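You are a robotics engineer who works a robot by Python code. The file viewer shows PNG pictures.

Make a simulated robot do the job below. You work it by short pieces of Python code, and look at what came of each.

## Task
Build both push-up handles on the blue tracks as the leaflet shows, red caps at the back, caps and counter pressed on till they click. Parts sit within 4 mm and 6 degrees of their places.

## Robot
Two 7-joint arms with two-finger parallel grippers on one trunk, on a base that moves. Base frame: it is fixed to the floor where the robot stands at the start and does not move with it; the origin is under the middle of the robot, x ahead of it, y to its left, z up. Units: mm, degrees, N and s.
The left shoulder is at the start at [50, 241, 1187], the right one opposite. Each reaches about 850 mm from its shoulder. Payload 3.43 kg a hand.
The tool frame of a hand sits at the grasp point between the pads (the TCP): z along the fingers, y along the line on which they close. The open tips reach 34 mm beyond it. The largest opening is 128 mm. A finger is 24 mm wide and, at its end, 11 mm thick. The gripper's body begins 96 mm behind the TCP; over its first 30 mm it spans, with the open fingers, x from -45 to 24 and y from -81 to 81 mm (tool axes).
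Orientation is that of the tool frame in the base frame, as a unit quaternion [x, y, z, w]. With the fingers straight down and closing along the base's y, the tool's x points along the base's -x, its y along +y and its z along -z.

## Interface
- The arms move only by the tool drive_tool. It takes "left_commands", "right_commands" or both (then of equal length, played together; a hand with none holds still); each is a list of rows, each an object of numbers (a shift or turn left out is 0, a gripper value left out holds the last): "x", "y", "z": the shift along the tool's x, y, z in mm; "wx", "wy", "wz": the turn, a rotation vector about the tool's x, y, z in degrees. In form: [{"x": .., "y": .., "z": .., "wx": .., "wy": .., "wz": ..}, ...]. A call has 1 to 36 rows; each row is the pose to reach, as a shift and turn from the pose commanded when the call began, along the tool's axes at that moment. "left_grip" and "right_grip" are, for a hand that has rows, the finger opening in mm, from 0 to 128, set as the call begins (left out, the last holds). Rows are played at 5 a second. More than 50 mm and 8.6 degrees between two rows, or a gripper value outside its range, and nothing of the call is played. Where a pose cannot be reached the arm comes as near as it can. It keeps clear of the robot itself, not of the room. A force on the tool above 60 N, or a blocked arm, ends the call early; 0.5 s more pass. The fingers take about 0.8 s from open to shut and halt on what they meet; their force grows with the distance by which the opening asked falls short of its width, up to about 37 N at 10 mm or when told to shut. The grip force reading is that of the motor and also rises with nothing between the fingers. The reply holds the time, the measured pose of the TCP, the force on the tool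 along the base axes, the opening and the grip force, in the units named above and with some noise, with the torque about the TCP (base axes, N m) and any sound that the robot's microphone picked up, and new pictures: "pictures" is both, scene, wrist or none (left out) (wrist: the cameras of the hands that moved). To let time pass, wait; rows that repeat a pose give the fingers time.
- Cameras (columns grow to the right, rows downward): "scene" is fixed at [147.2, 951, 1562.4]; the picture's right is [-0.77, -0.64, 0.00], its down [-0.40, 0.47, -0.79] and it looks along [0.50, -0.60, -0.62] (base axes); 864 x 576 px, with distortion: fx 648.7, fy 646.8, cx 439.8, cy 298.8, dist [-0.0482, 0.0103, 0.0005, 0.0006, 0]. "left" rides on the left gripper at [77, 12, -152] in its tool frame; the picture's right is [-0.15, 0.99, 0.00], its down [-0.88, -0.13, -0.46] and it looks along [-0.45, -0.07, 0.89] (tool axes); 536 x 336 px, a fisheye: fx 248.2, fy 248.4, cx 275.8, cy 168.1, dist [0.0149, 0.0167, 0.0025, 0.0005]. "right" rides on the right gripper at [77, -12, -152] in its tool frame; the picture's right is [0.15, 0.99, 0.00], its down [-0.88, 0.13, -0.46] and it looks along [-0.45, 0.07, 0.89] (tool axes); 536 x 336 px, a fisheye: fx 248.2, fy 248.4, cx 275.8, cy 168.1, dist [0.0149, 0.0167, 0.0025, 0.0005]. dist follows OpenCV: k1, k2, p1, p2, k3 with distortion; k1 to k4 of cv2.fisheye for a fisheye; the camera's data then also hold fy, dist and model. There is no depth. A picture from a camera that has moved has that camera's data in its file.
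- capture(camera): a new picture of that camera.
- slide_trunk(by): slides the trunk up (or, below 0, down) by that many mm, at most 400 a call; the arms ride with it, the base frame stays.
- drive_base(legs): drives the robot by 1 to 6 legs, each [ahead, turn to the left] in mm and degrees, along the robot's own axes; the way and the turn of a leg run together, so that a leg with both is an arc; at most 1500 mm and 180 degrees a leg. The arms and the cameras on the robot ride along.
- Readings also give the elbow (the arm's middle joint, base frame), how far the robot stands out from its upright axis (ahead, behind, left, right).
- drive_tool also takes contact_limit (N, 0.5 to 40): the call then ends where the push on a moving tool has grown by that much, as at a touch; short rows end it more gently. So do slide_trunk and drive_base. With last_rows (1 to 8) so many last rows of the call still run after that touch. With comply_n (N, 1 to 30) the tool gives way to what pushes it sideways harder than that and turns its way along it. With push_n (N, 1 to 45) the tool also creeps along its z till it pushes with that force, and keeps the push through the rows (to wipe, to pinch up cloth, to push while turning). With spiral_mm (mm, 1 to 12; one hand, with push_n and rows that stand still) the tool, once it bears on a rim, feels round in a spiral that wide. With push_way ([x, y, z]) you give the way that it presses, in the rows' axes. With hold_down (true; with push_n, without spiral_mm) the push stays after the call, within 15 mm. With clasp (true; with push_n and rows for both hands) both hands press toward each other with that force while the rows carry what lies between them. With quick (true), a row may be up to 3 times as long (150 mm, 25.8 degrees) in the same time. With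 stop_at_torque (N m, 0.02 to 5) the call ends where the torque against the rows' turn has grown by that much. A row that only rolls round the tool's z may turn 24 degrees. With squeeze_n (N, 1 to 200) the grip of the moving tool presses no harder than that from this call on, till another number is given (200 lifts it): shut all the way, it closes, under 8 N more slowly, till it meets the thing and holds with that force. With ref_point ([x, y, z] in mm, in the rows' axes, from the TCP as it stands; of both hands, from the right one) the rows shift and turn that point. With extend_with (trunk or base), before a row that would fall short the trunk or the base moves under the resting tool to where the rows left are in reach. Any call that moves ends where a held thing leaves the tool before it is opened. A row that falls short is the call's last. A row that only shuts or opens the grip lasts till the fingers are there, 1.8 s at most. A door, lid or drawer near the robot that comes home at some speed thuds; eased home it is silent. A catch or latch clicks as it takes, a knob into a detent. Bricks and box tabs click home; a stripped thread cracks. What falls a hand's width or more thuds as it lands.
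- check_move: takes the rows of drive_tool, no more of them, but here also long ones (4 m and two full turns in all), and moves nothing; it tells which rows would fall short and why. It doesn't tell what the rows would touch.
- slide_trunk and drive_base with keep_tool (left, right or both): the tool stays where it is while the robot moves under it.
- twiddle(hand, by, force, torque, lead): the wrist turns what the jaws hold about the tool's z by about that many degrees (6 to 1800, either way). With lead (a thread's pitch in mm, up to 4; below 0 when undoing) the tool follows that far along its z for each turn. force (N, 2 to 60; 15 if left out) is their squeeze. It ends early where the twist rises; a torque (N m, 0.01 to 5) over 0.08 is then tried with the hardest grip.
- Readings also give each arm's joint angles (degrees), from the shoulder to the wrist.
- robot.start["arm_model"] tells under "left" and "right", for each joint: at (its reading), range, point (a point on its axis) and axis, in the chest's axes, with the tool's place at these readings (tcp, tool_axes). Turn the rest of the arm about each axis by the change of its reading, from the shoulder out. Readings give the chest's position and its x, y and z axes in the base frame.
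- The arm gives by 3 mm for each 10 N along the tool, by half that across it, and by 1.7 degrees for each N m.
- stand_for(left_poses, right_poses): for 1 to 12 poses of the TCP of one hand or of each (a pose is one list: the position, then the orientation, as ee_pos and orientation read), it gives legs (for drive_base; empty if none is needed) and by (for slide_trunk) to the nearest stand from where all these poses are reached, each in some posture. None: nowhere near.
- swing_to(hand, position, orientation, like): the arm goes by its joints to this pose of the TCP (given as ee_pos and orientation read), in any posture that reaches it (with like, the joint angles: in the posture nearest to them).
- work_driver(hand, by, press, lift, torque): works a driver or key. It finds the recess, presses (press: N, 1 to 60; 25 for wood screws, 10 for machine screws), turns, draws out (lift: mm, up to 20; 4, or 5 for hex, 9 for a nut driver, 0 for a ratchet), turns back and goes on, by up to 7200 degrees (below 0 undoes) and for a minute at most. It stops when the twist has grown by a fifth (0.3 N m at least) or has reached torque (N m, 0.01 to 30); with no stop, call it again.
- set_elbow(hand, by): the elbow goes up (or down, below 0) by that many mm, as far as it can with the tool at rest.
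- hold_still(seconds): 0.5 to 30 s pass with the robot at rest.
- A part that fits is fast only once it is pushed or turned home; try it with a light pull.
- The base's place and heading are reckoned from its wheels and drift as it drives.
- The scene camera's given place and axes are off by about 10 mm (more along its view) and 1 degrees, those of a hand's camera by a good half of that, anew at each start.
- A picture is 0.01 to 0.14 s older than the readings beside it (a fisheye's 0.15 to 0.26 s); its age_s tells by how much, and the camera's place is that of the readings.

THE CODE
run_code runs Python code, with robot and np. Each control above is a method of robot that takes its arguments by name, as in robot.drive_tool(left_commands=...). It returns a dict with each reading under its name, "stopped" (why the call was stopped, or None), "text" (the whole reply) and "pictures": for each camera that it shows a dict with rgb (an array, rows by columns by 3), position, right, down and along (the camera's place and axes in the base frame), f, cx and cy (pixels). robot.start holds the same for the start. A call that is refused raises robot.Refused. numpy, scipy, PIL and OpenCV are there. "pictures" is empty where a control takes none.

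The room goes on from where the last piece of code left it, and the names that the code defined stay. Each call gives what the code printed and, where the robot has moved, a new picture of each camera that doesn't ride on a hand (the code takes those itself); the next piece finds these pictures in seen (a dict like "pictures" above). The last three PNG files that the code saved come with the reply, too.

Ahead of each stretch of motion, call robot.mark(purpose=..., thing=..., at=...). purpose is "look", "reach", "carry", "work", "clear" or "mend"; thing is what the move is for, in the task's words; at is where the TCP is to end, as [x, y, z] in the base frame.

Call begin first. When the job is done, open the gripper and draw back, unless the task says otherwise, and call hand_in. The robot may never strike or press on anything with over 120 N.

Request:
begin()

```text
The code runs in /workdir/runs/start0.
clock: 0.0
left_ee_pos: [443.0, 267.2, 1175.5]
left_orientation: [0.0, 1.0, 0.0, 0.001]
left_contact_force: [-0.2, 0.0, 0.1]
left_ft_torque: [-0.01, 0.0, -0.03]
left_width: 127.9
left_gripper_force: 0.1
left_joint angles: [116.4, 48.2, -85.2, 91.8, 109.7, -113.2, 48.6]
left_elbow: [247.2, 459.0, 1288.4]
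right_ee_pos: [422.2, -122.8, 1123.6]
right_orientation: [0.0, 1.0, 0.001, 0.0]
right_contact_force: [-0.3, 0.6, -1.0]
right_ft_torque: [0.0, 0.03, 0.01]
right_width: 128.1
right_gripper_force: 0.0
right_joint angles: [99.9, 29.9, -70.4, 98.6, -76.9, 112.6, -107.2]
right_elbow: [325.5, -379.3, 1241.7]
trunk travel left (down, up): [-358.0, 43.0]
robot x, y, heading: [-2.8, -0.2, -0.1]
stands out: [491.0, 280.0, 523.0, 447.0]
chest position: [0.3, 0.3, 1186.4]
chest axes: [[1.0, 0.0, 0.0], [0.0, 1.0, 0.0], [0.0, 0.0, 1.0]]
at 0 s; pictures: scene
```

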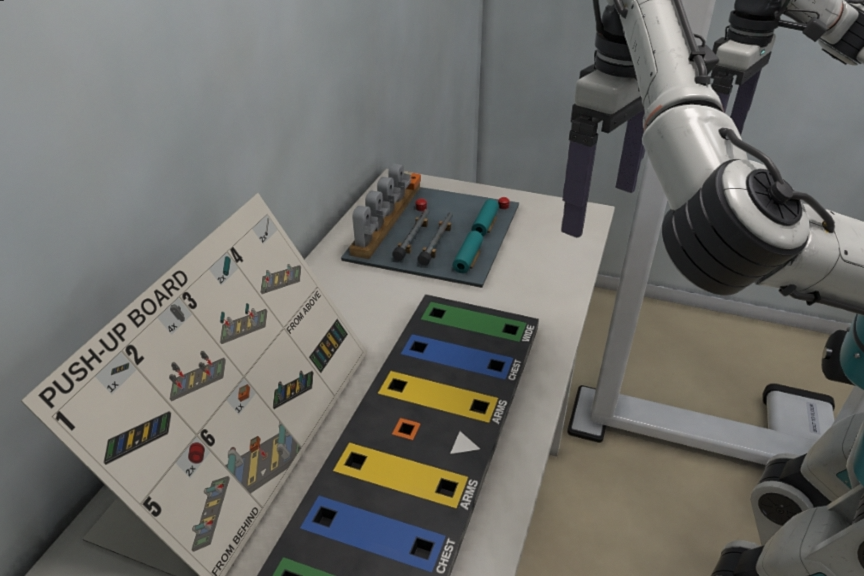

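```python
from PIL import Image
import cv2
print(robot.start.keys())
print(robot.start['text'])
print(robot.start['arm_model'])
P={}
for c in ['scene','left','right']:
    r=robot.capture(camera=c)
    P[c]=r['pictures'][c]
    print(c,{k:v for k,v in P[c].items() if k!='rgb'})
def save(a,name,s=1,box=None):
    im=Image.fromarray(np.asarray(a).astype(np.uint8))
    if box: im=im.crop(box)
    if s!=1: im=im.resize((int(im.width*s),int(im.height*s)),Image.LANCZOS)
    im.save(name)
save(P['scene']['rgb'],'a.png',3.5,(10,180,380,576))
save(P['left']['rgb'],'b.png',2)
save(P['right']['rgb'],'c.png',2)
```

```text
dict_keys(['stopped', 'text', 'clock', 'left_ee_pos', 'left_orientation', 'left_contact_force', 'left_ft_torque', 'left_width', 'left_gripper_force', 'left_joint angles', 'left_elbow', 'right_ee_pos', 'right_orientation', 'right_contact_force', 'right_ft_torque', 'right_width', 'right_gripper_force', 'right_joint angles', 'right_elbow', 'trunk travel left (down, up)', 'robot x, y, heading', 'stands out', 'chest position', 'chest axes', 'pictures', 'arm_model'])
clock: 0.0
left_ee_pos: [443.0, 267.2, 1175.5]
left_orientation: [0.0, 1.0, 0.0, 0.001]
left_contact_force: [-0.2, 0.0, 0.1]
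left_ft_torque: [-0.01, 0.0, -0.03]
left_width: 127.9
left_gripper_force: 0.1
left_joint angles: [116.4, 48.2, -85.2, 91.8, 109.7, -113.2, 48.6]
left_elbow: [247.2, 459.0, 1288.4]
right_ee_pos: [422.2, -122.8, 1123.6]
right_orientation: [0.0, 1.0, 0.001, 0.0]
right_contact_force: [-0.3, 0.6, -1.0]
right_ft_torque: [0.0, 0.03, 0.01]
right_width: 128.1
right_gripper_force: 0.0
right_joint angles: [99.9, 29.9, -70.4, 98.6, -76.9, 112.6, -107.2]
right_elbow: [325.5, -379.3, 1241.7]
trunk travel left (down, up): [-358.0, 43.0]
robot x, y, heading: [-2.8, -0.2, -0.1]
stands out: [491.0, 280.0, 523.0, 447.0]
chest position: [0.3, 0.3, 1186.4]
chest axes: [[1.0, 0.0, 0.0], [0.0, 1.0, 0.0], [0.0, 0.0, 1.0]]
{'left': {'at': [116.4, 48.16, -85.21, 91.8, 109.69, -113.25, 48.61], 'range': [[-66.0, 170.0], [-23.0, 147.0], [-147.0, 147.0], [2.0, 144.0], [-164.0, 164.0], [-115.0, 115.0], [-172.0, 172.0]], 'point': [[50.0, 176.7, 0.0], [50.0, 241.1, 0.0], [105.6, 310.4, 27.6], [247.8, 458.8, 100.0], [318.6, 407.2, 144.2], [442.8, 266.9, 224.8], [442.8, 266.9, 169.8]], 'axis': [[0.0, -1.0, 0.0], [-0.4446, 0.0, 0.8957], [-0.5976, -0.745, -0.2966], [0.4988, -0.0557, -0.8649], [-0.6088, 0.6878, -0.3954], [-0.7489, -0.6627, 0.0003], [-0.0002, 0.0008, 1.0]], 'slides': [False, False, False, False, False, False, False], 'tcp': [442.8, 266.7, -11.2], 'tool_axes': [[-1.0, -0.0019, -0.0002], [-0.0019, 1.0, -0.0008], [0.0002, -0.0008, -1.0]]}, 'right': {'at': [99.87, 29.92, -70.4, 98.6, -76.92, 112.61, -107.2], 'range': [[-66.0, 170.0], [-23.0, 147.0], [-147.0, 147.0], [2.0, 144.0], [-164.0, 164.0], [-115.0, 115.0], [-172.0, 172.0]], 'point': [[50.0, -176.8, 0.0], [50.0, -241.2, 0.0], [129.4, -287.5, 13.8], [322.8, -379.5, 54.3], [367.1, -302.2, 95.3], [422.9, -122.3, 173.7], [422.9, -122.3, 118.7]],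 'axis': [[0.0, -1.0, 0.0], [0.1713, 0.0, -0.9852], [0.8539, -0.4988, 0.1485], [-0.3263, -0.2907, 0.8994], [0.2733, 0.8819, 0.3842], [-0.9553, 0.2958, 0.0006], [-0.0007, -0.0001, -1.0]], 'slides': [False, False, False, False, False, False, False], 'tcp': [422.7, -122.3, -62.3], 'tool_axes': [[-1.0, 0.0001, 0.0007], [0.0001, 1.0, -0.0001], [-0.0007, -0.0001, -1.0]]}}
scene {'position': array([ 147.2,  951. , 1562.4]), 'right': array([-0.7689, -0.6394,  0.    ]), 'down': array([-0.395 ,  0.4749, -0.7864]), 'along': array([ 0.5028, -0.6046, -0.6177]), 'f': 648.7, 'cx': 439.8, 'cy': 298.8, 'fy': 646.8, 'dist': array([-0.0482,  0.0103,  0.0005,  0.0006,  0.    ]), 'model': 'radial', 'age_s': 0.058}
left {'position': array([ 365.8,  278. , 1326.9]), 'right': array([ 0.144 ,  0.9896, -0.0015]), 'down': array([ 0.8804, -0.1274,  0.4569]), 'along': array([ 0.452 , -0.067 , -0.8896]), 'f': 248.2, 'cx': 275.8, 'cy': 168.1, 'fy': 248.4, 'dist': array([0.0149, 0.0167, 0.0025, 0.0005]), 'model': 'fisheye', 'age_s': 0.233}
right {'position': array([ 345.3, -133.4, 1275.5]), 'right': array([-1.441e-01,  9.895e-01,  1.000e-04]), 'down': array([0.8813, 0.1283, 0.4548]), 'along': array([ 0.4501,  0.0657, -0.8905]), 'f': 248.2, 'cx': 275.8, 'cy': 168.1, 'fy': 248.4, 'dist': array([0.0149, 0.0167, 0.0025, 0.0005]), 'model': 'fisheye', 'age_s': 0.206}
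at 0 s; pictures: a.png, b.png, c.png
```

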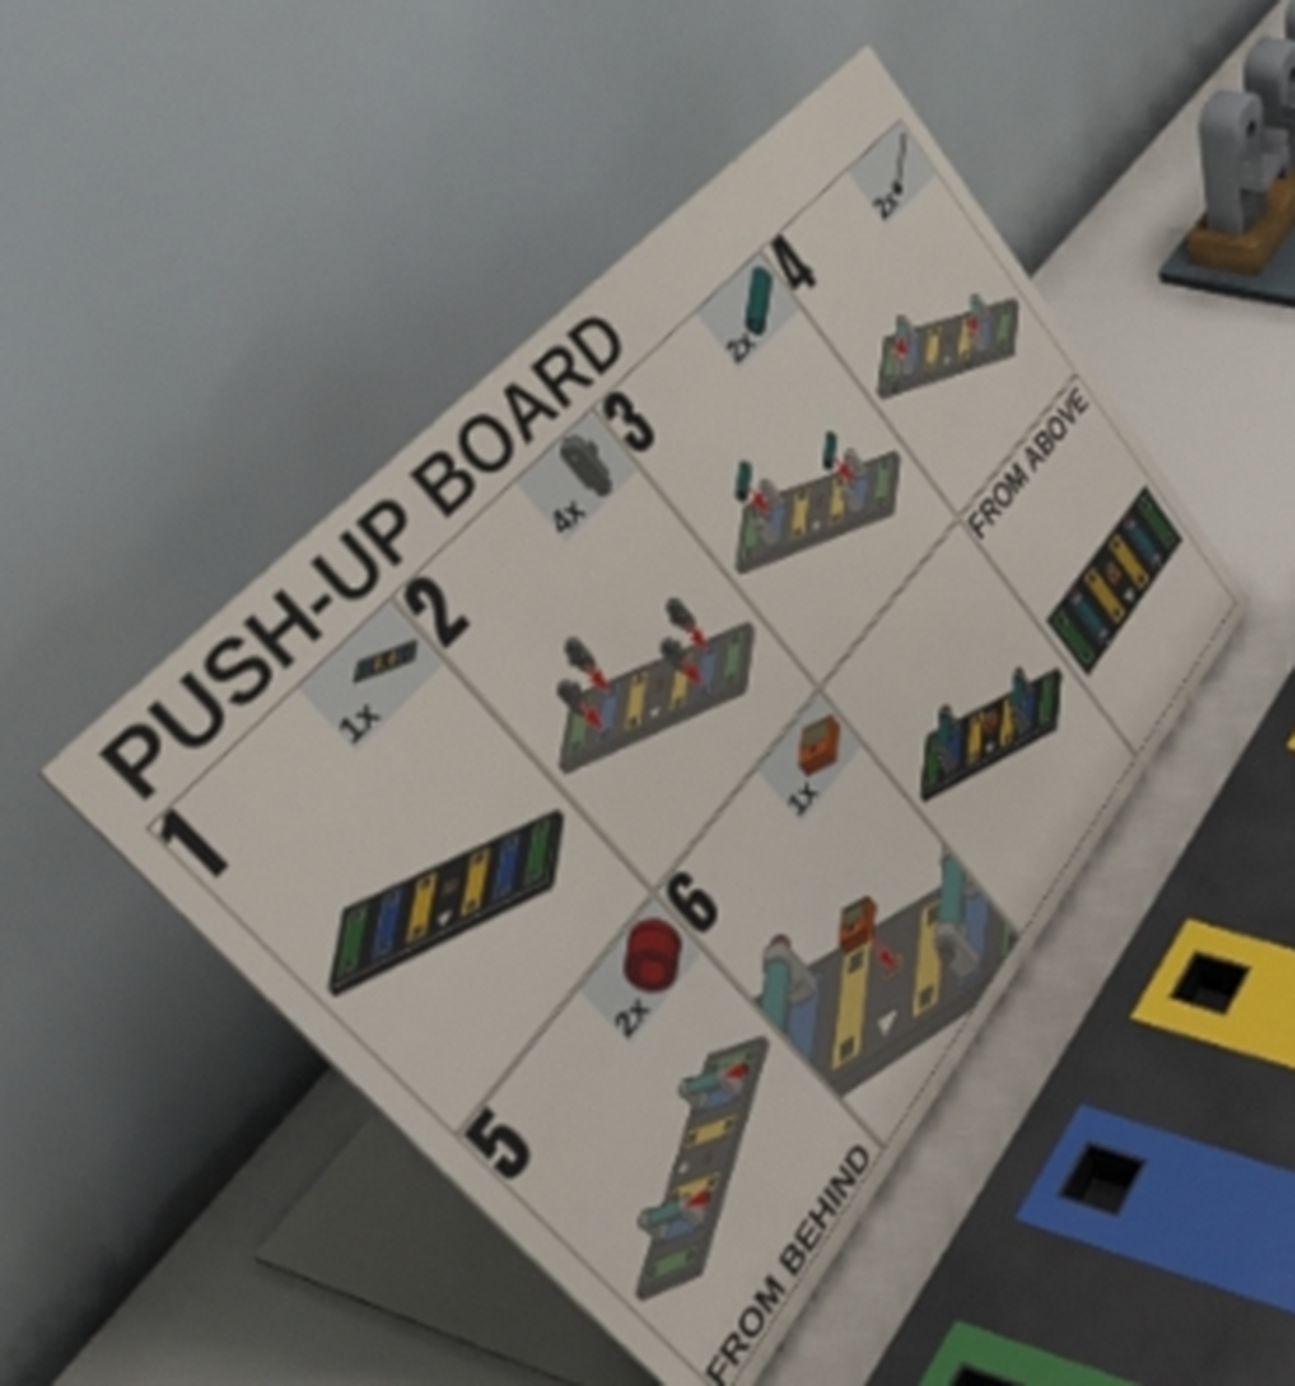

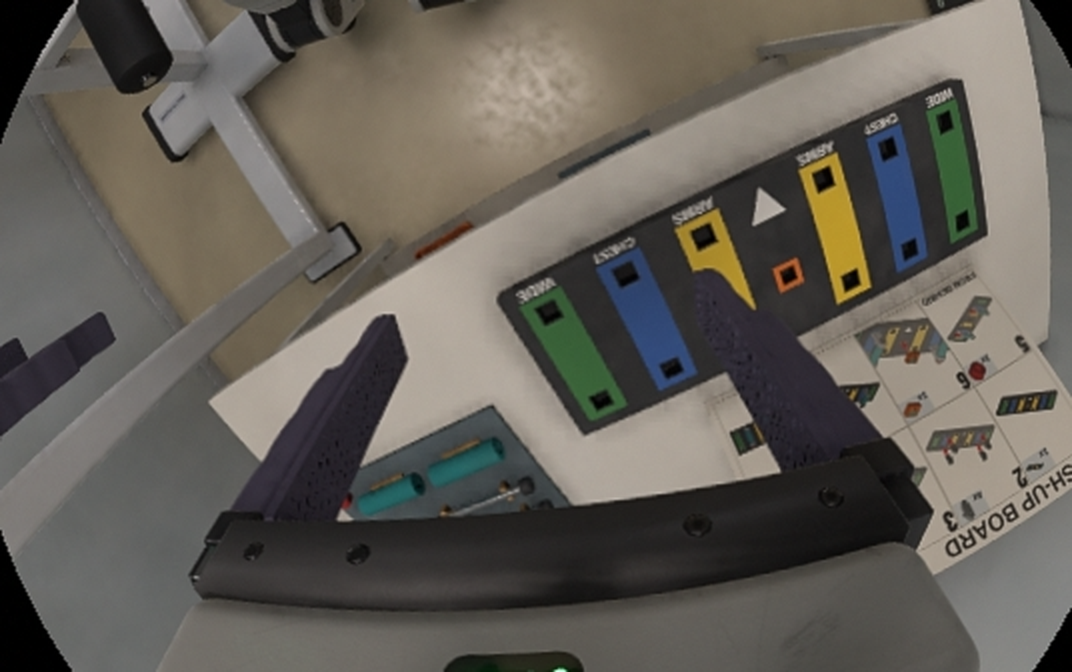

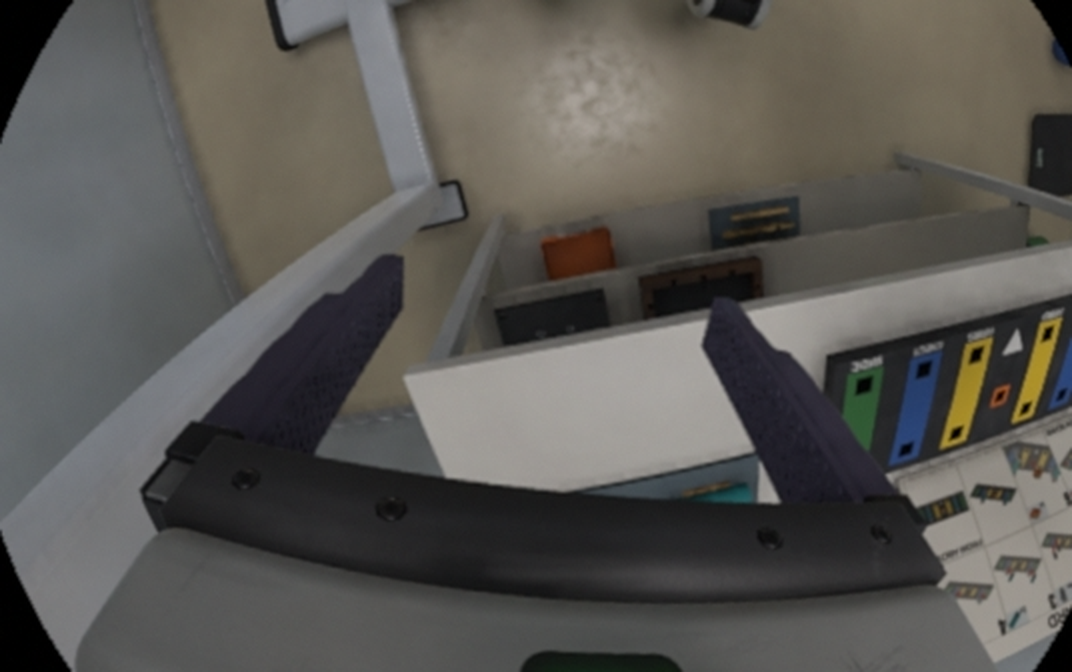

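```python
def avg(c,n=6):
    ps=[robot.capture(camera=c)['pictures'][c] for i in range(n)]
    p=dict(ps[-1]); p['rgb']=np.mean([q['rgb'].astype(float) for q in ps],0)
    for k in ['position','right','down','along']:
        p[k]=np.mean([q[k] for q in ps],0)
    return p
S0=avg('scene',10); L0=avg('left',6); R0=avg('right',6)
save(np.clip(S0['rgb']*1.3,0,255),'a.png',7,(335,150,530,295))
save(np.clip(S0['rgb']*1.2,0,255),'b.png',4,(250,280,560,576))
save(np.clip(L0['rgb']*1.2,0,255),'c.png',5,(330,120,536,300))
```

```text
at 0 s; pictures: a.png, b.png, c.png
```

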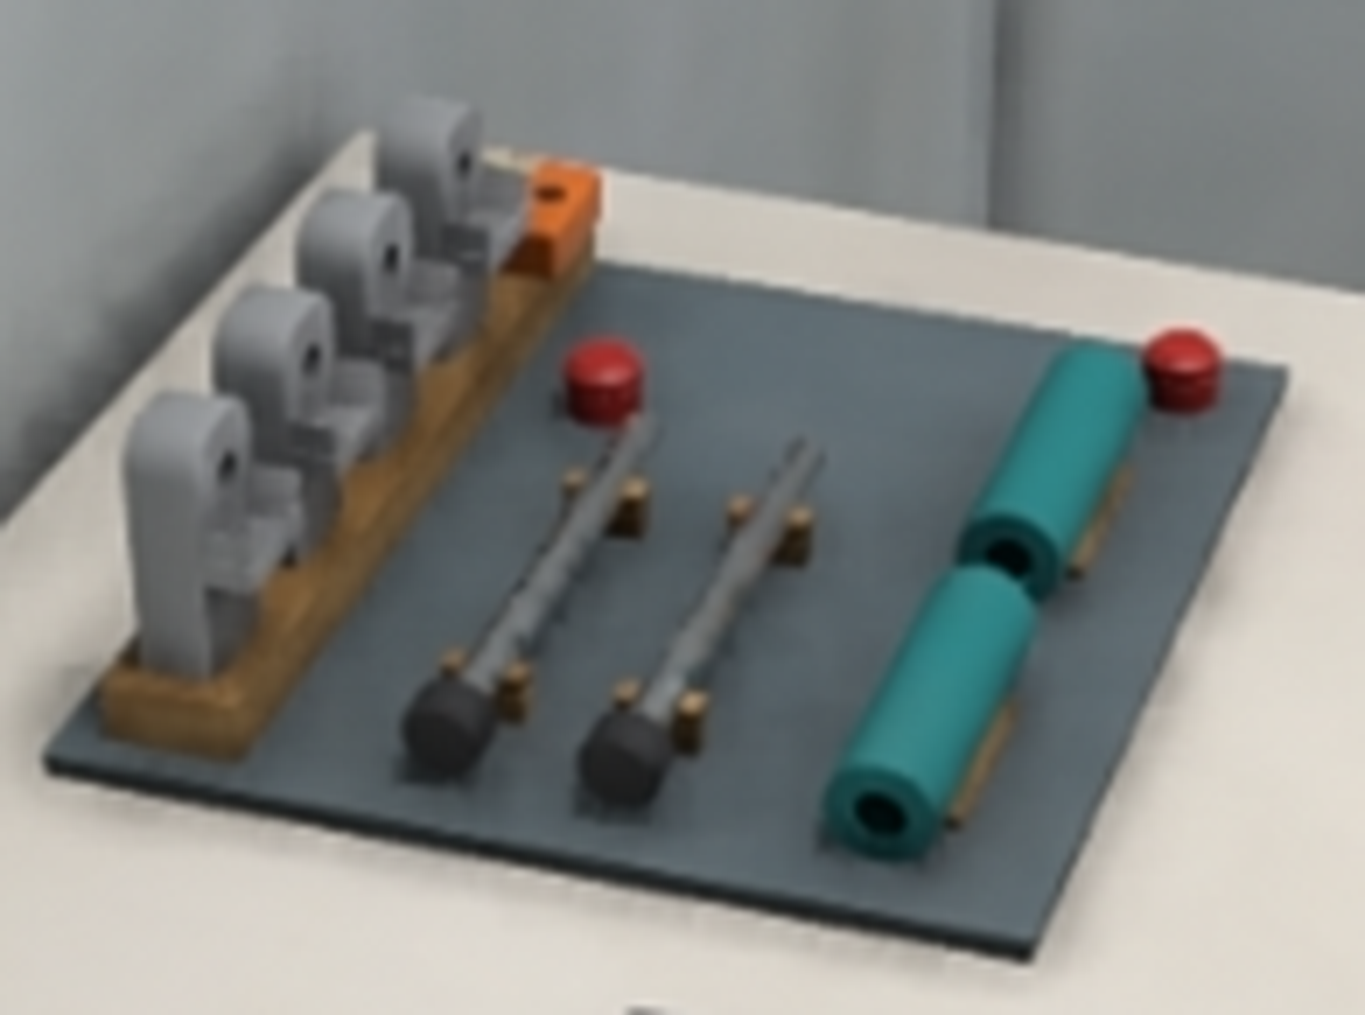

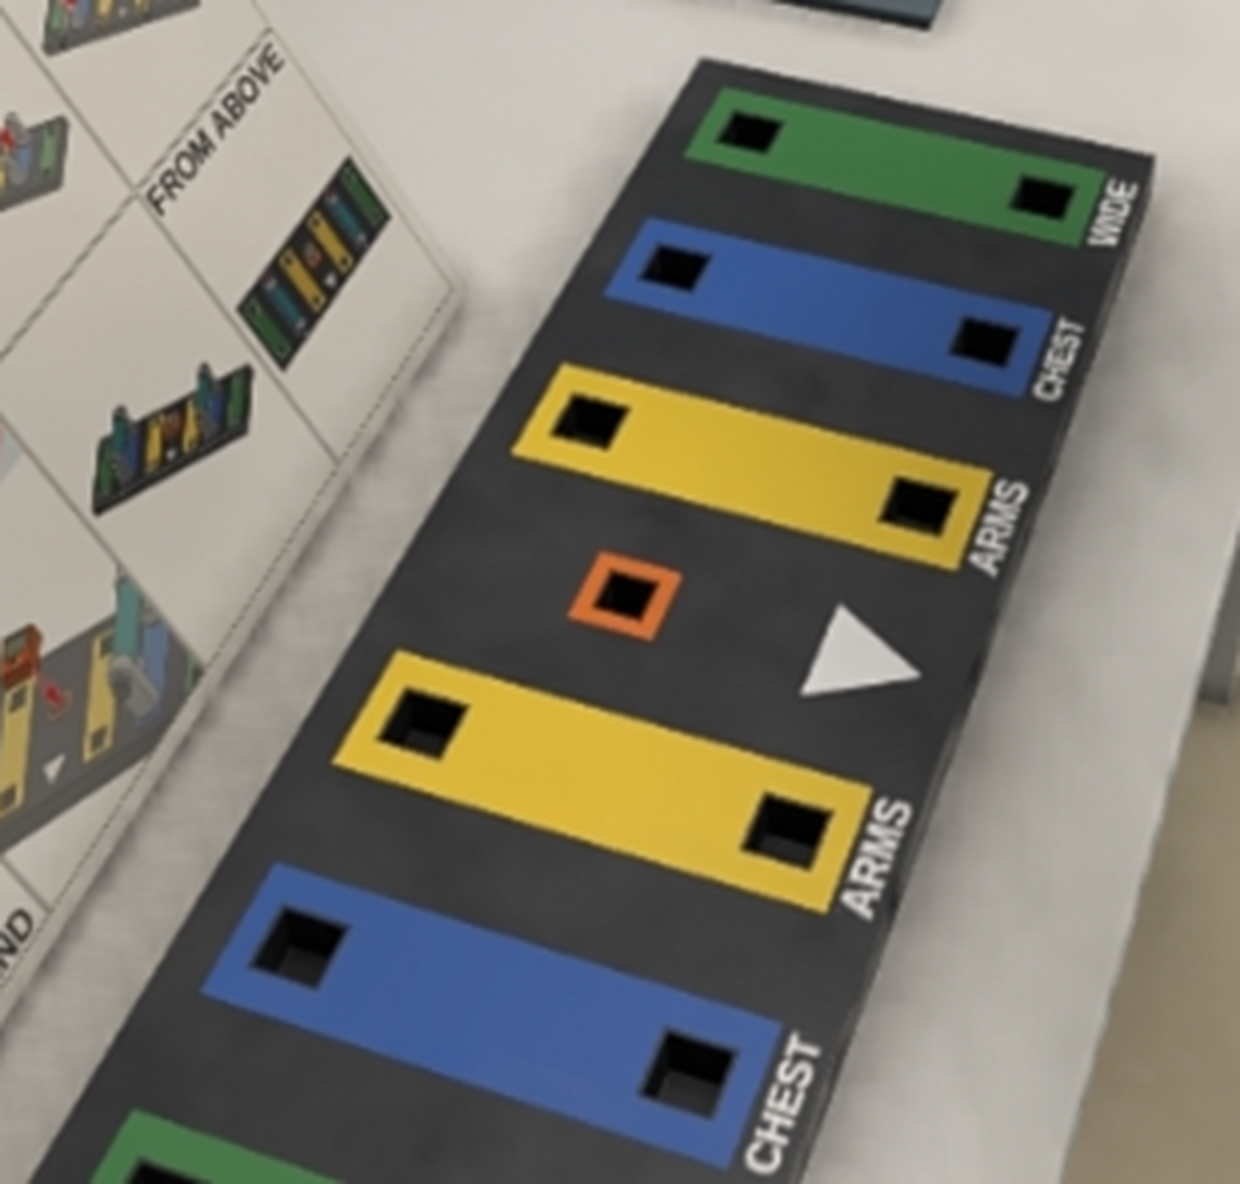

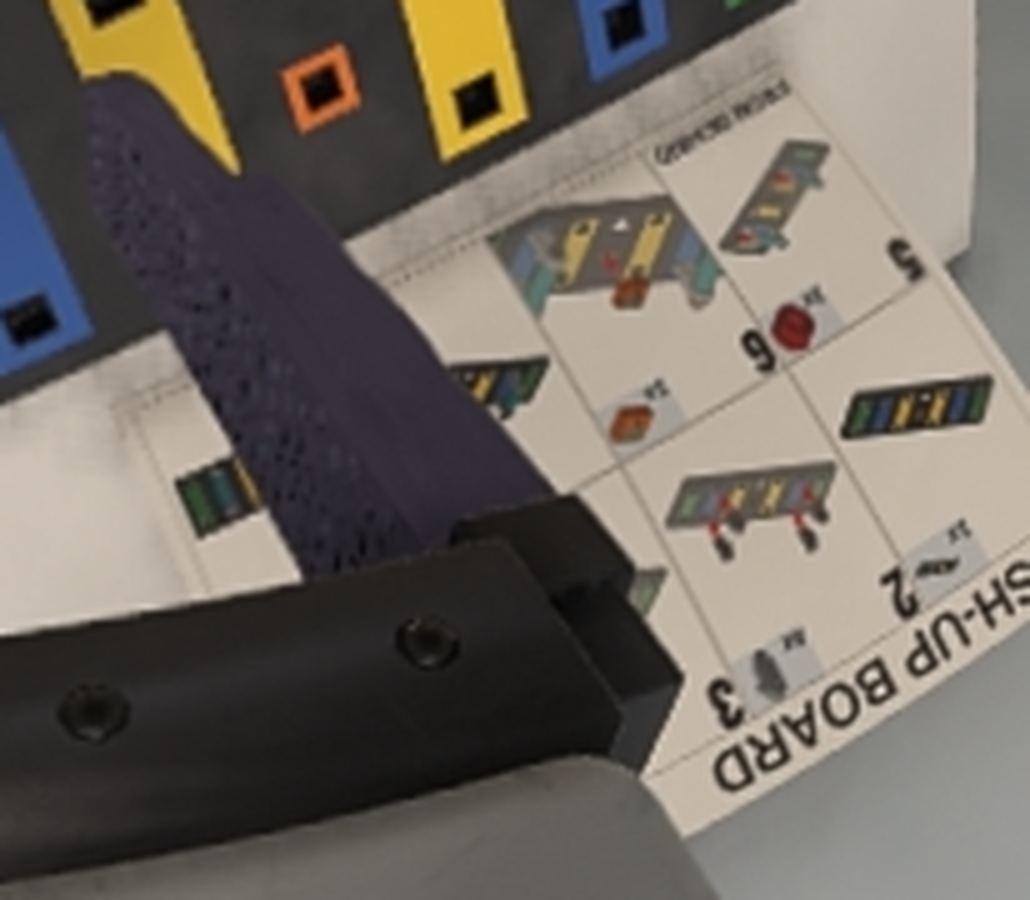

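```python
from scipy.spatial.transform import Rotation as Rot
from scipy.optimize import least_squares
from scipy import ndimage as ndi
np.set_printoptions(precision=2,suppress=True,linewidth=150)
def camR(p):
    M=np.array([p['right'],p['down'],p['along']],float)
    u,s,vt=np.linalg.svd(M); return u@vt
def Kof(p): return np.array([[p['f'],0,p['cx']],[0,p['fy'],p['cy']],[0,0,1.]])
def ray(p,uv):
    uv=np.asarray(uv,float).reshape(-1,1,2)
    if p['model']=='fisheye':
        x=(uv[:,0,0]-p['cx'])/p['f']; y=(uv[:,0,1]-p['cy'])/p['fy']
        td=np.hypot(x,y); t=td.copy(); k=p['dist']
        for i in range(30):
            f=t*(1+k[0]*t**2+k[1]*t**4+k[2]*t**6+k[3]*t**8)-td
            df=1+3*k[0]*t**2+5*k[1]*t**4+7*k[2]*t**6+9*k[3]*t**8
            t-=f/df
        s=np.sin(t)/np.maximum(td,1e-9)
        d=np.c_[x*s,y*s,np.cos(t)]
    else:
        n=cv2.undistortPoints(uv,Kof(p),np.array(p['dist'],float)).reshape(-1,2)
        d=np.c_[n,np.ones(len(n))]
    d=d@camR(p); d/=np.linalg.norm(d,axis=1)[:,None]
    return d.squeeze()
def proj(p,X):
    X=np.asarray(X,float); sh=X.shape[:-1]
    c=(X.reshape(-1,3)-p['position'])@camR(p).T
    k=p['dist']
    if p['model']=='fisheye':
        r=np.hypot(c[:,0],c[:,1]); t=np.arctan2(r,c[:,2])
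        td=t*(1+k[0]*t**2+k[1]*t**4+k[2]*t**6+k[3]*t**8)
        x=c[:,0]/np.maximum(r,1e-9)*td; y=c[:,1]/np.maximum(r,1e-9)*td
    else:
        a=c[:,0]/c[:,2]; b=c[:,1]/c[:,2]; r2=a*a+b*b
        g=1+k[0]*r2+k[1]*r2**2+k[4]*r2**3
        x=a*g+2*k[2]*a*b+k[3]*(r2+2*a*a); y=b*g+k[2]*(r2+2*b*b)+2*k[3]*a*b
    return np.c_[x*p['f']+p['cx'],y*p['fy']+p['cy']].reshape(sh+(2,))
def onz(p,uv,z):
    d=ray(p,uv); t=(z-p['position'][2])/d[...,2]
    return p['position']+d*np.asarray(t)[...,None]
def tri(obs):
    A=np.zeros((3,3)); b=np.zeros(3)
    for p,uv in obs:
        d=ray(p,uv); M=np.eye(3)-np.outer(d,d); A+=M; b+=M@p['position']
    X=np.linalg.solve(A,b)
    return X,[np.round(proj(p,X)-uv,1) for p,uv in obs]
def darkc(p,uv,r=9,th=40):
    im=p['rgb'].max(2); u,v=int(round(uv[0])),int(round(uv[1]))
    w=im[v-r:v+r+1,u-r:u+r+1]<th
    l,n=ndi.label(w); k=l[r,r]
    if k==0: return np.array(uv,float)
    yy,xx=np.nonzero(l==k); return np.array([xx.mean()+u-r,yy.mean()+v-r])
sc={'gRb':(750,133),'gRf':(1043,198),'bRb':(676,268),'bRf':(985,342),'yRb':(590,421),'yRf':(918,507),'o':(625,595),'yLb':(424,724),'yLf':(788,831),'bLb':(299,946),'bLf':(689,1073)}
sc={k:(250+v[0]/4-.5,280+v[1]/4-.5) for k,v in sc.items()}
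lc={'gRb':(600,400),'gRf':(549,311),'bRb':(671,368),'bRf':(625,273),'yRf':(704,236),'o':(789,275),'yLb':(851,280),'yLf':(823,178),'bLb':(909,249),'bLf':(888,148)}
lc={k:(v[0]/2-.5,v[1]/2-.5) for k,v in lc.items()}
rc={'gRf':(864,385),'bRf':(924,369),'bRb':(906,449),'yRf':(976,354),'yRb':(956,432),'o':(1000,396),'yLf':(1048,332),'yLb':(1025,408)}
rc={k:(v[0]/2-.5,v[1]/2-.5) for k,v in rc.items()}
H={}
for k in sc:
    o=[(S0,darkc(S0,sc[k],16,55))]
    if k in lc: o.append((L0,darkc(L0,lc[k],9,55)))
    if k in rc: o.append((R0,darkc(R0,rc[k],6,55)))
    H[k],e=tri(o); print(k,H[k],e)
```

```text
gRb [702.92 286.83 848.74] [array([1.2, 1.3]), array([0.3, 1.3])]
gRf [569.91 251.23 864.82] [array([ 4. , -0.3]), array([ 3.5, -1.5]), array([-2.2,  2.5])]
bRb [658.41 377.94 862.1 ] [array([4.7, 0.2]), array([ 4.2, -0.9]), array([-2.6,  1.9])]
bRf [539.65 333.83 863.32] [array([ 4.2, -0.7]), array([ 4. , -1.8]), array([-2.6,  2.3])]
yRb [626.15 469.91 863.35] [array([2.1, 2.5]), array([-0.1,  1.7])]
yRf [509.73 416.59 861.48] [array([ 4.1, -1.1]), array([ 4.2, -1.9]), array([-2.9,  1.9])]
o [563.47 514.57 859.59] [array([ 4.5, -0.7]), array([ 4.5, -1.4]), array([-2.9,  1.5])]
yLb [578.34 598.99 858.31] [array([ 5. , -0.4]), array([ 4.7, -1.5]), array([-3.2,  1.7])]
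yLf [459.99 553.97 858.32] [array([ 4. , -1.5]), array([ 4.4, -2.2]), array([-3.2,  1.6])]
bLb [558.7  682.6  841.77] [array([1. , 0.9]), array([0.2, 0.6])]
bLf [436.5  636.99 842.63] [array([0.3, 0.2]), array([0.1, 0.2])]
at 0 s; pictures: none, as the robot has not moved
```

```python
S0=avg('scene',25)
def undist_pts(p,uv):
    return cv2.undistortPoints(np.asarray(uv,float).reshape(-1,1,2),Kof(p),np.array(p['dist'],float)).reshape(-1,2)
# leaflet grid points (scene px) and their places on the sheet
g=np.array([[148,828],[903,120],[1078,374],[458,1130],[1236,601],[655,892],[885,1145],[396,597],[820,688],[596,410],[1135,752]])/3.5+[10,180]-.5
t=np.array([[0,0],[4,0],[4,1],[0,1],[4,2],[1,1],[1,2],[1,0],[2,1],[2,0],[3,2]],float)
Hh,_=cv2.findHomography(t,undist_pts(S0,g))
def leaf(x0,x1,y0,y1,s=400,asp=1.25):
    X,Y=np.meshgrid(np.arange(x0,x1,1/s),np.arange(y0,y1,1/s/asp))
    q=np.stack([X,Y,np.ones_like(X)],-1)@Hh.T
    q=q/q[...,2:]
    W=q@camR(S0)+S0['position']
    uv=proj(S0,W).astype(np.float32)
    im=S0['rgb'].astype(np.float32)
    im=im+1.0*(im-cv2.GaussianBlur(im,(0,0),1.0))
    return np.clip(cv2.remap(im,uv[...,0],uv[...,1],cv2.INTER_LANCZOS4)*1.45,0,255)
save(leaf(-.05,4.05,-.05,2.05,380),'a.png')
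def top(p,z,x0,x1,y0,y1,s=1,gain=1.2):
    X,Y=np.meshgrid(np.arange(x1,x0,-1/s),np.arange(y1,y0,-1/s),indexing='ij')
    uv=proj(p,np.stack([X,Y,np.full_like(X,z)],-1)).astype(np.float32)
    return np.clip(cv2.remap(p['rgb'].astype(np.float32),uv[...,0],uv[...,1],cv2.INTER_CUBIC)*gain,0,255)
save(top(S0,835,200,1300,-400,1000,1),'b.png')
save(leaf(0,2,1,2.02,750),'c.png')
for n,uv in dict(trayFL=(482,286),trayBL=(341,259),trayFR=(519,203),trayBR=(420,187),tabFR=(614,206),tabBR=(387,168),tabF=(515,575),leafR=(364,352)).items(): print(n,onz(S0,uv,835))
print(tri([(S0,(614,206)),(L0,(104,201)),(R0,(202,187.5))]))
print(tri([(S0,(482,286)),(L0,(246,202.5)),(R0,(378,227))]))
print(tri([(S0,(364,352)),(L0,(353,200))]))
```

```text
trayFL [703.63 158.98 835.  ]
trayBL [970.72 265.61 835.  ]
trayFR [ 825.81 -142.69  835.  ]
trayBR [1045.58  -57.02  835.  ]
tabFR [ 655.5  -268.38  835.  ]
tabBR [1172.09  -78.77  835.  ]
tabF [331.96 589.87 835.  ]
leafR [744.34 427.94 835.  ]
(array([ 641.8 , -250.22,  843.92]), [array([2.4, 1.7]), array([ 0.6, -1.1]), array([-0.8,  4.2])])
(array([692.29, 164.63, 843.14]), [array([3.3, 0.3]), array([ 2.7, -0.4]), array([-1.6,  1.7])])
(array([746.25, 422.05, 823.9 ]), [array([2.2, 2.5]), array([0.4, 2.1])])
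at 0 s; pictures: a.png, b.png, c.png
```

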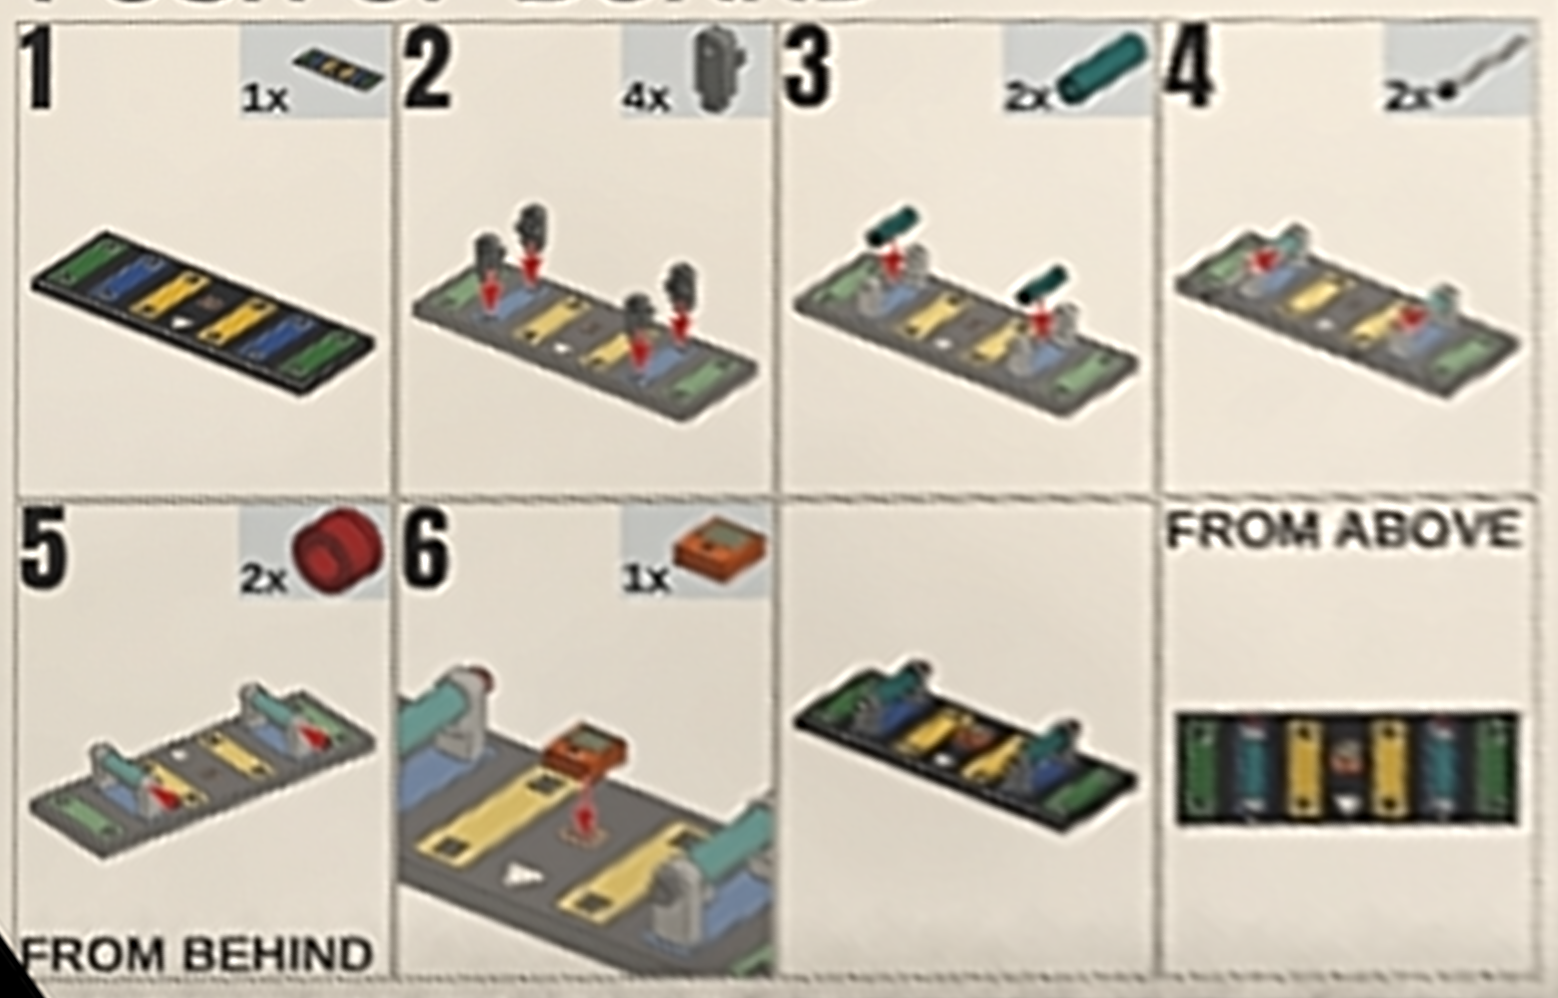

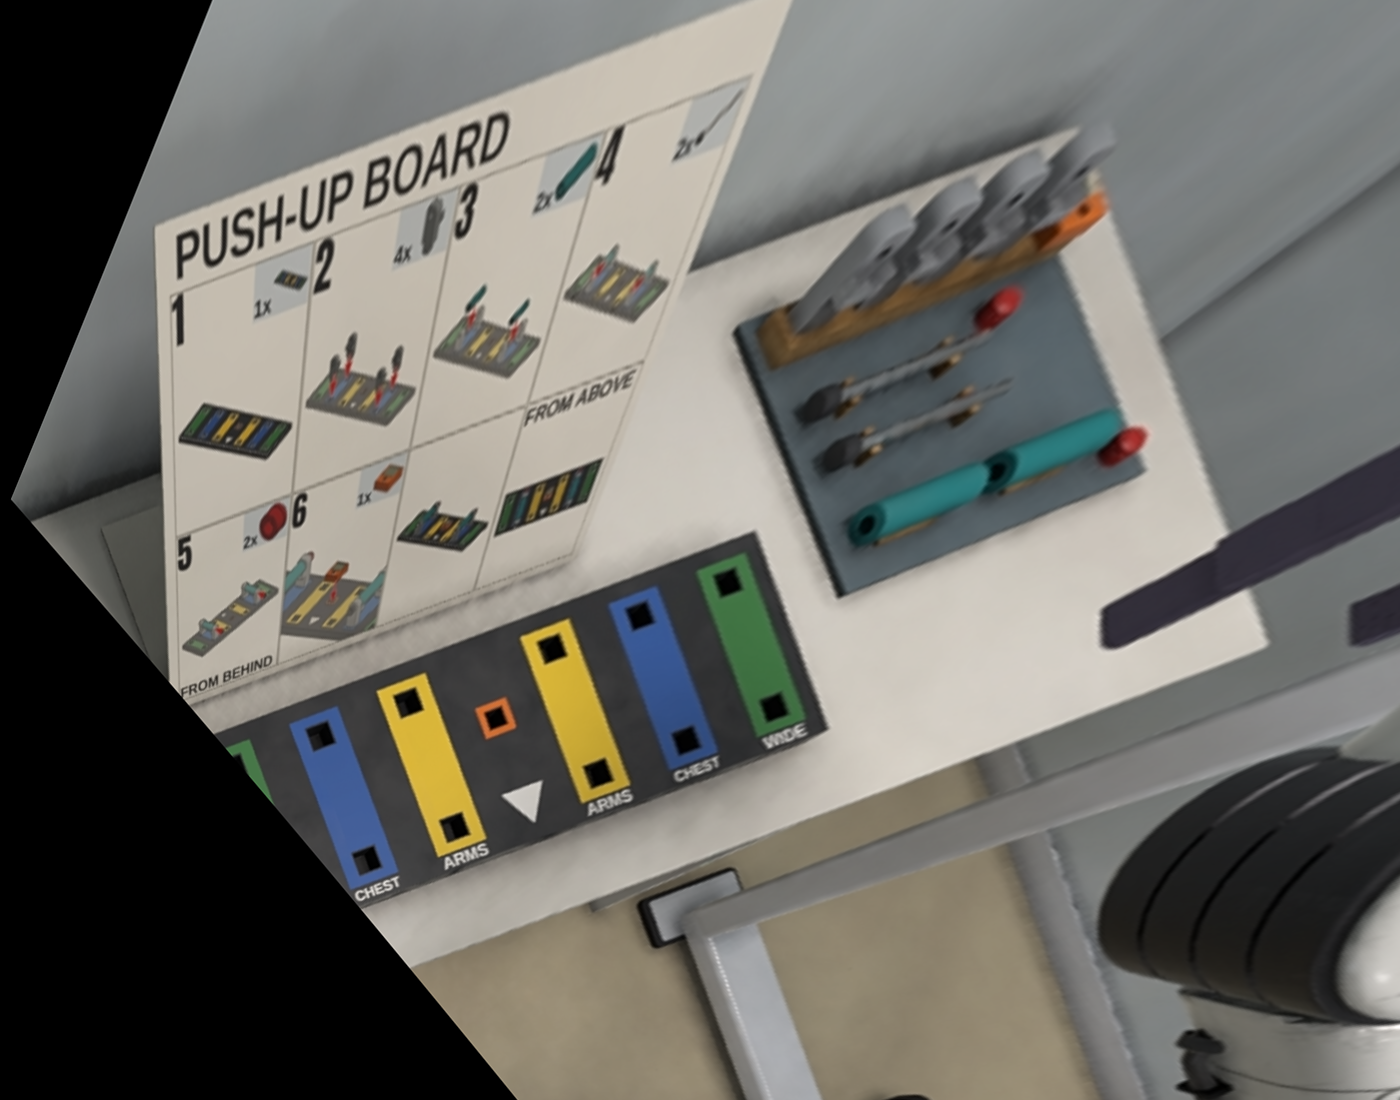

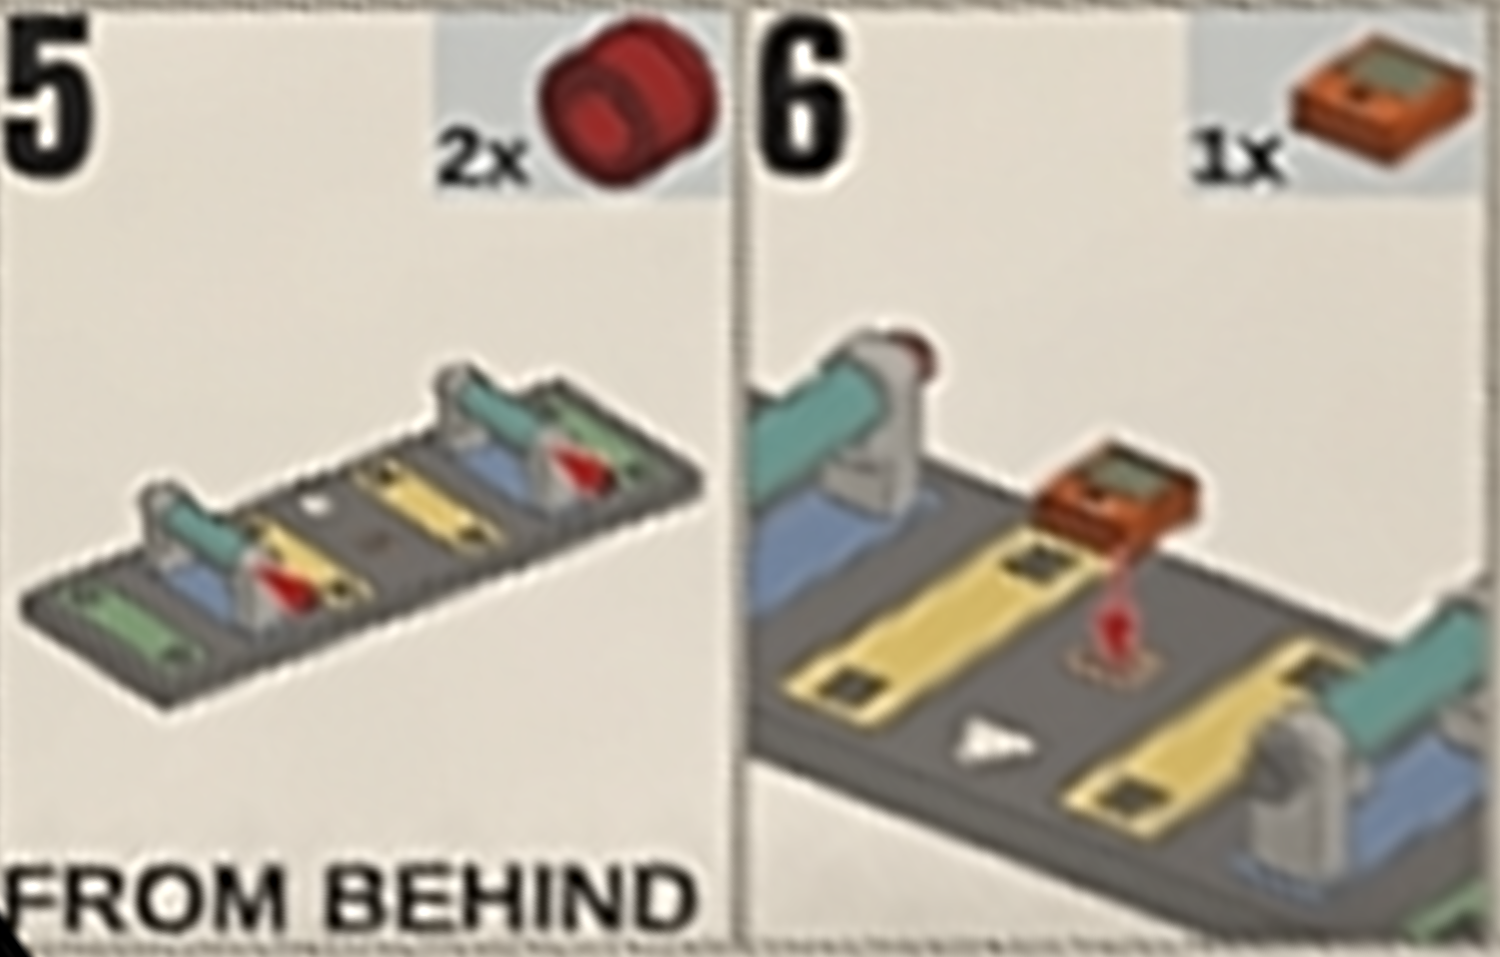

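```python
TH=np.radians(19.5)
def T(X):
    X=np.asarray(X,float); c,s=np.cos(TH),np.sin(TH)
    return np.stack([X[...,0]*c+X[...,1]*s,-X[...,0]*s+X[...,1]*c,X[...,2]],-1)
def Ti(X):
    X=np.asarray(X,float); c,s=np.cos(TH),np.sin(TH)
    return np.stack([X[...,0]*c-X[...,1]*s,X[...,0]*s+X[...,1]*c,X[...,2]],-1)
for n,p,uv,z in [('legR',R0,(250,109),0),('legL',R0,(450,79),0),('legL',L0,(381,26),0),('legR',L0,(194,121),0),('legR S',S0,(556,453),0),('pole',R0,(214,100),40),('pole',L0,(165,125),40),('pole',S0,(605,415),40),('wheel',R0,(365,12),50),('wheel',L0,(225,3),50),('shelf0',R0,(253,118),100),('shelf0',R0,(458,86),100),('shelf1',R0,(245,148),400),('shelf1',R0,(512,103),400),('scale',R0,(517,58),0),('scale',R0,(515,95),0),('blue',R0,(528,25),0),('foot',S0,(765,390),30),('foot',S0,(835,400),30)]:
    X=onz(p,uv,z); print(n,X,T(X))
for k in H: print(k,T(H[k]))
print(tri([(S0,(22,400)),(L0,(535,215))]))
# leaflet inner points
for a,b in [((655/3.5+10,892/3.5+180),(330+787/5,120+372/5)),((820/3.5+10,688/3.5+180),(330+622/5,120+462/5)),((458/3.5+10,1130/3.5+180),(330+930/5,120+277/5)),((885/3.5+10,1145/3.5+180),(330+640/5,120+152/5))]:
    X,e=tri([(S0,np.array(a)-.5),(L0,np.array(b)-.5)]); print(T(X),e)
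save(np.clip(S0['rgb']*1.4,0,255),'a.png',3,(520,250,864,576))
save(np.clip(L0['rgb']*1.5,0,255),'b.png',3,(0,0,536,200))
save(np.clip(R0['rgb']*1.5,0,255),'c.png',3,(0,0,536,220))
```

```text
legR [ 665.22 -223.41    0.  ] [ 552.49 -432.65    0.  ]
legL [264.23 885.03   0.  ] [544.5  746.07   0.  ]
legL [282.36 851.84   0.  ] [550.51 708.72   0.  ]
legR [ 673.51 -241.49    0.  ] [ 554.27 -452.46    0.  ]
legR S [ 670.88 -223.79    0.  ] [ 557.7  -434.89    0.  ]
pole [ 629.63 -410.22   40.  ] [ 456.58 -596.87   40.  ]
pole [ 653.5  -408.51   40.  ] [ 479.65 -603.22   40.  ]
pole [ 618.26 -416.9    40.  ] [ 443.63 -599.37   40.  ]
wheel [ 70.66 259.64  50.  ] [153.28 221.16  50.  ]
wheel [85.22 66.91 50.  ] [102.67  34.62  50.  ]
shelf0 [ 683.41 -196.69  100.  ] [ 578.55 -413.53  100.  ]
shelf0 [291.29 875.31 100.  ] [566.76 727.87 100.  ]
shelf1 [ 719.3 -198.   400. ] [ 611.95 -426.75  400.  ]
shelf1 [278.82 999.79 400.  ] [596.57 849.37 400.  ]
scale [ -52.26 1427.      0.  ] [ 427.08 1362.59    0.  ]
scale [ 187.27 1521.85   -0.  ] [ 684.53 1372.05   -0.  ]
blue [-304.39 1461.95    0.  ] [ 201.08 1479.71    0.  ]
foot [ 266.02 -857.31   30.  ] [ -35.41 -896.94   30.  ]
foot [  72.24 -958.08   30.  ] [-251.72 -927.24   30.  ]
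gRb [758.34  35.73 848.74]
gRf [621.08  46.58 864.82]
bRb [746.8  136.48 862.1 ]
bRf [620.13 134.54 863.32]
yRb [747.1  233.94 863.35]
yRf [619.55 222.55 861.48]
o [702.92 296.97 859.59]
yLb [745.11 371.58 858.31]
yLf [618.53 368.65 858.32]
bLb [754.51 456.95 841.77]
bLf [624.09 454.75 842.63]
(array([ 761.62,  878.41, 1043.82]), [array([15.5, 22. ]), array([ 3.3, 10.6])])
[912.26 467.14 945.39] [array([0.8, 1.1]), array([0.1, 0.6])]
[911.06 363.63 946.87] [array([1.6, 2.4]), array([0.3, 1.6])]
[911.15 570.65 944.01] [array([1.5, 1.9]), array([0.2, 1. ])]
[842.32 465.36 826.47] [array([1.6, 1.7]), array([0.3, 1.1])]
at 0 s; pictures: a.png, b.png, c.png
```

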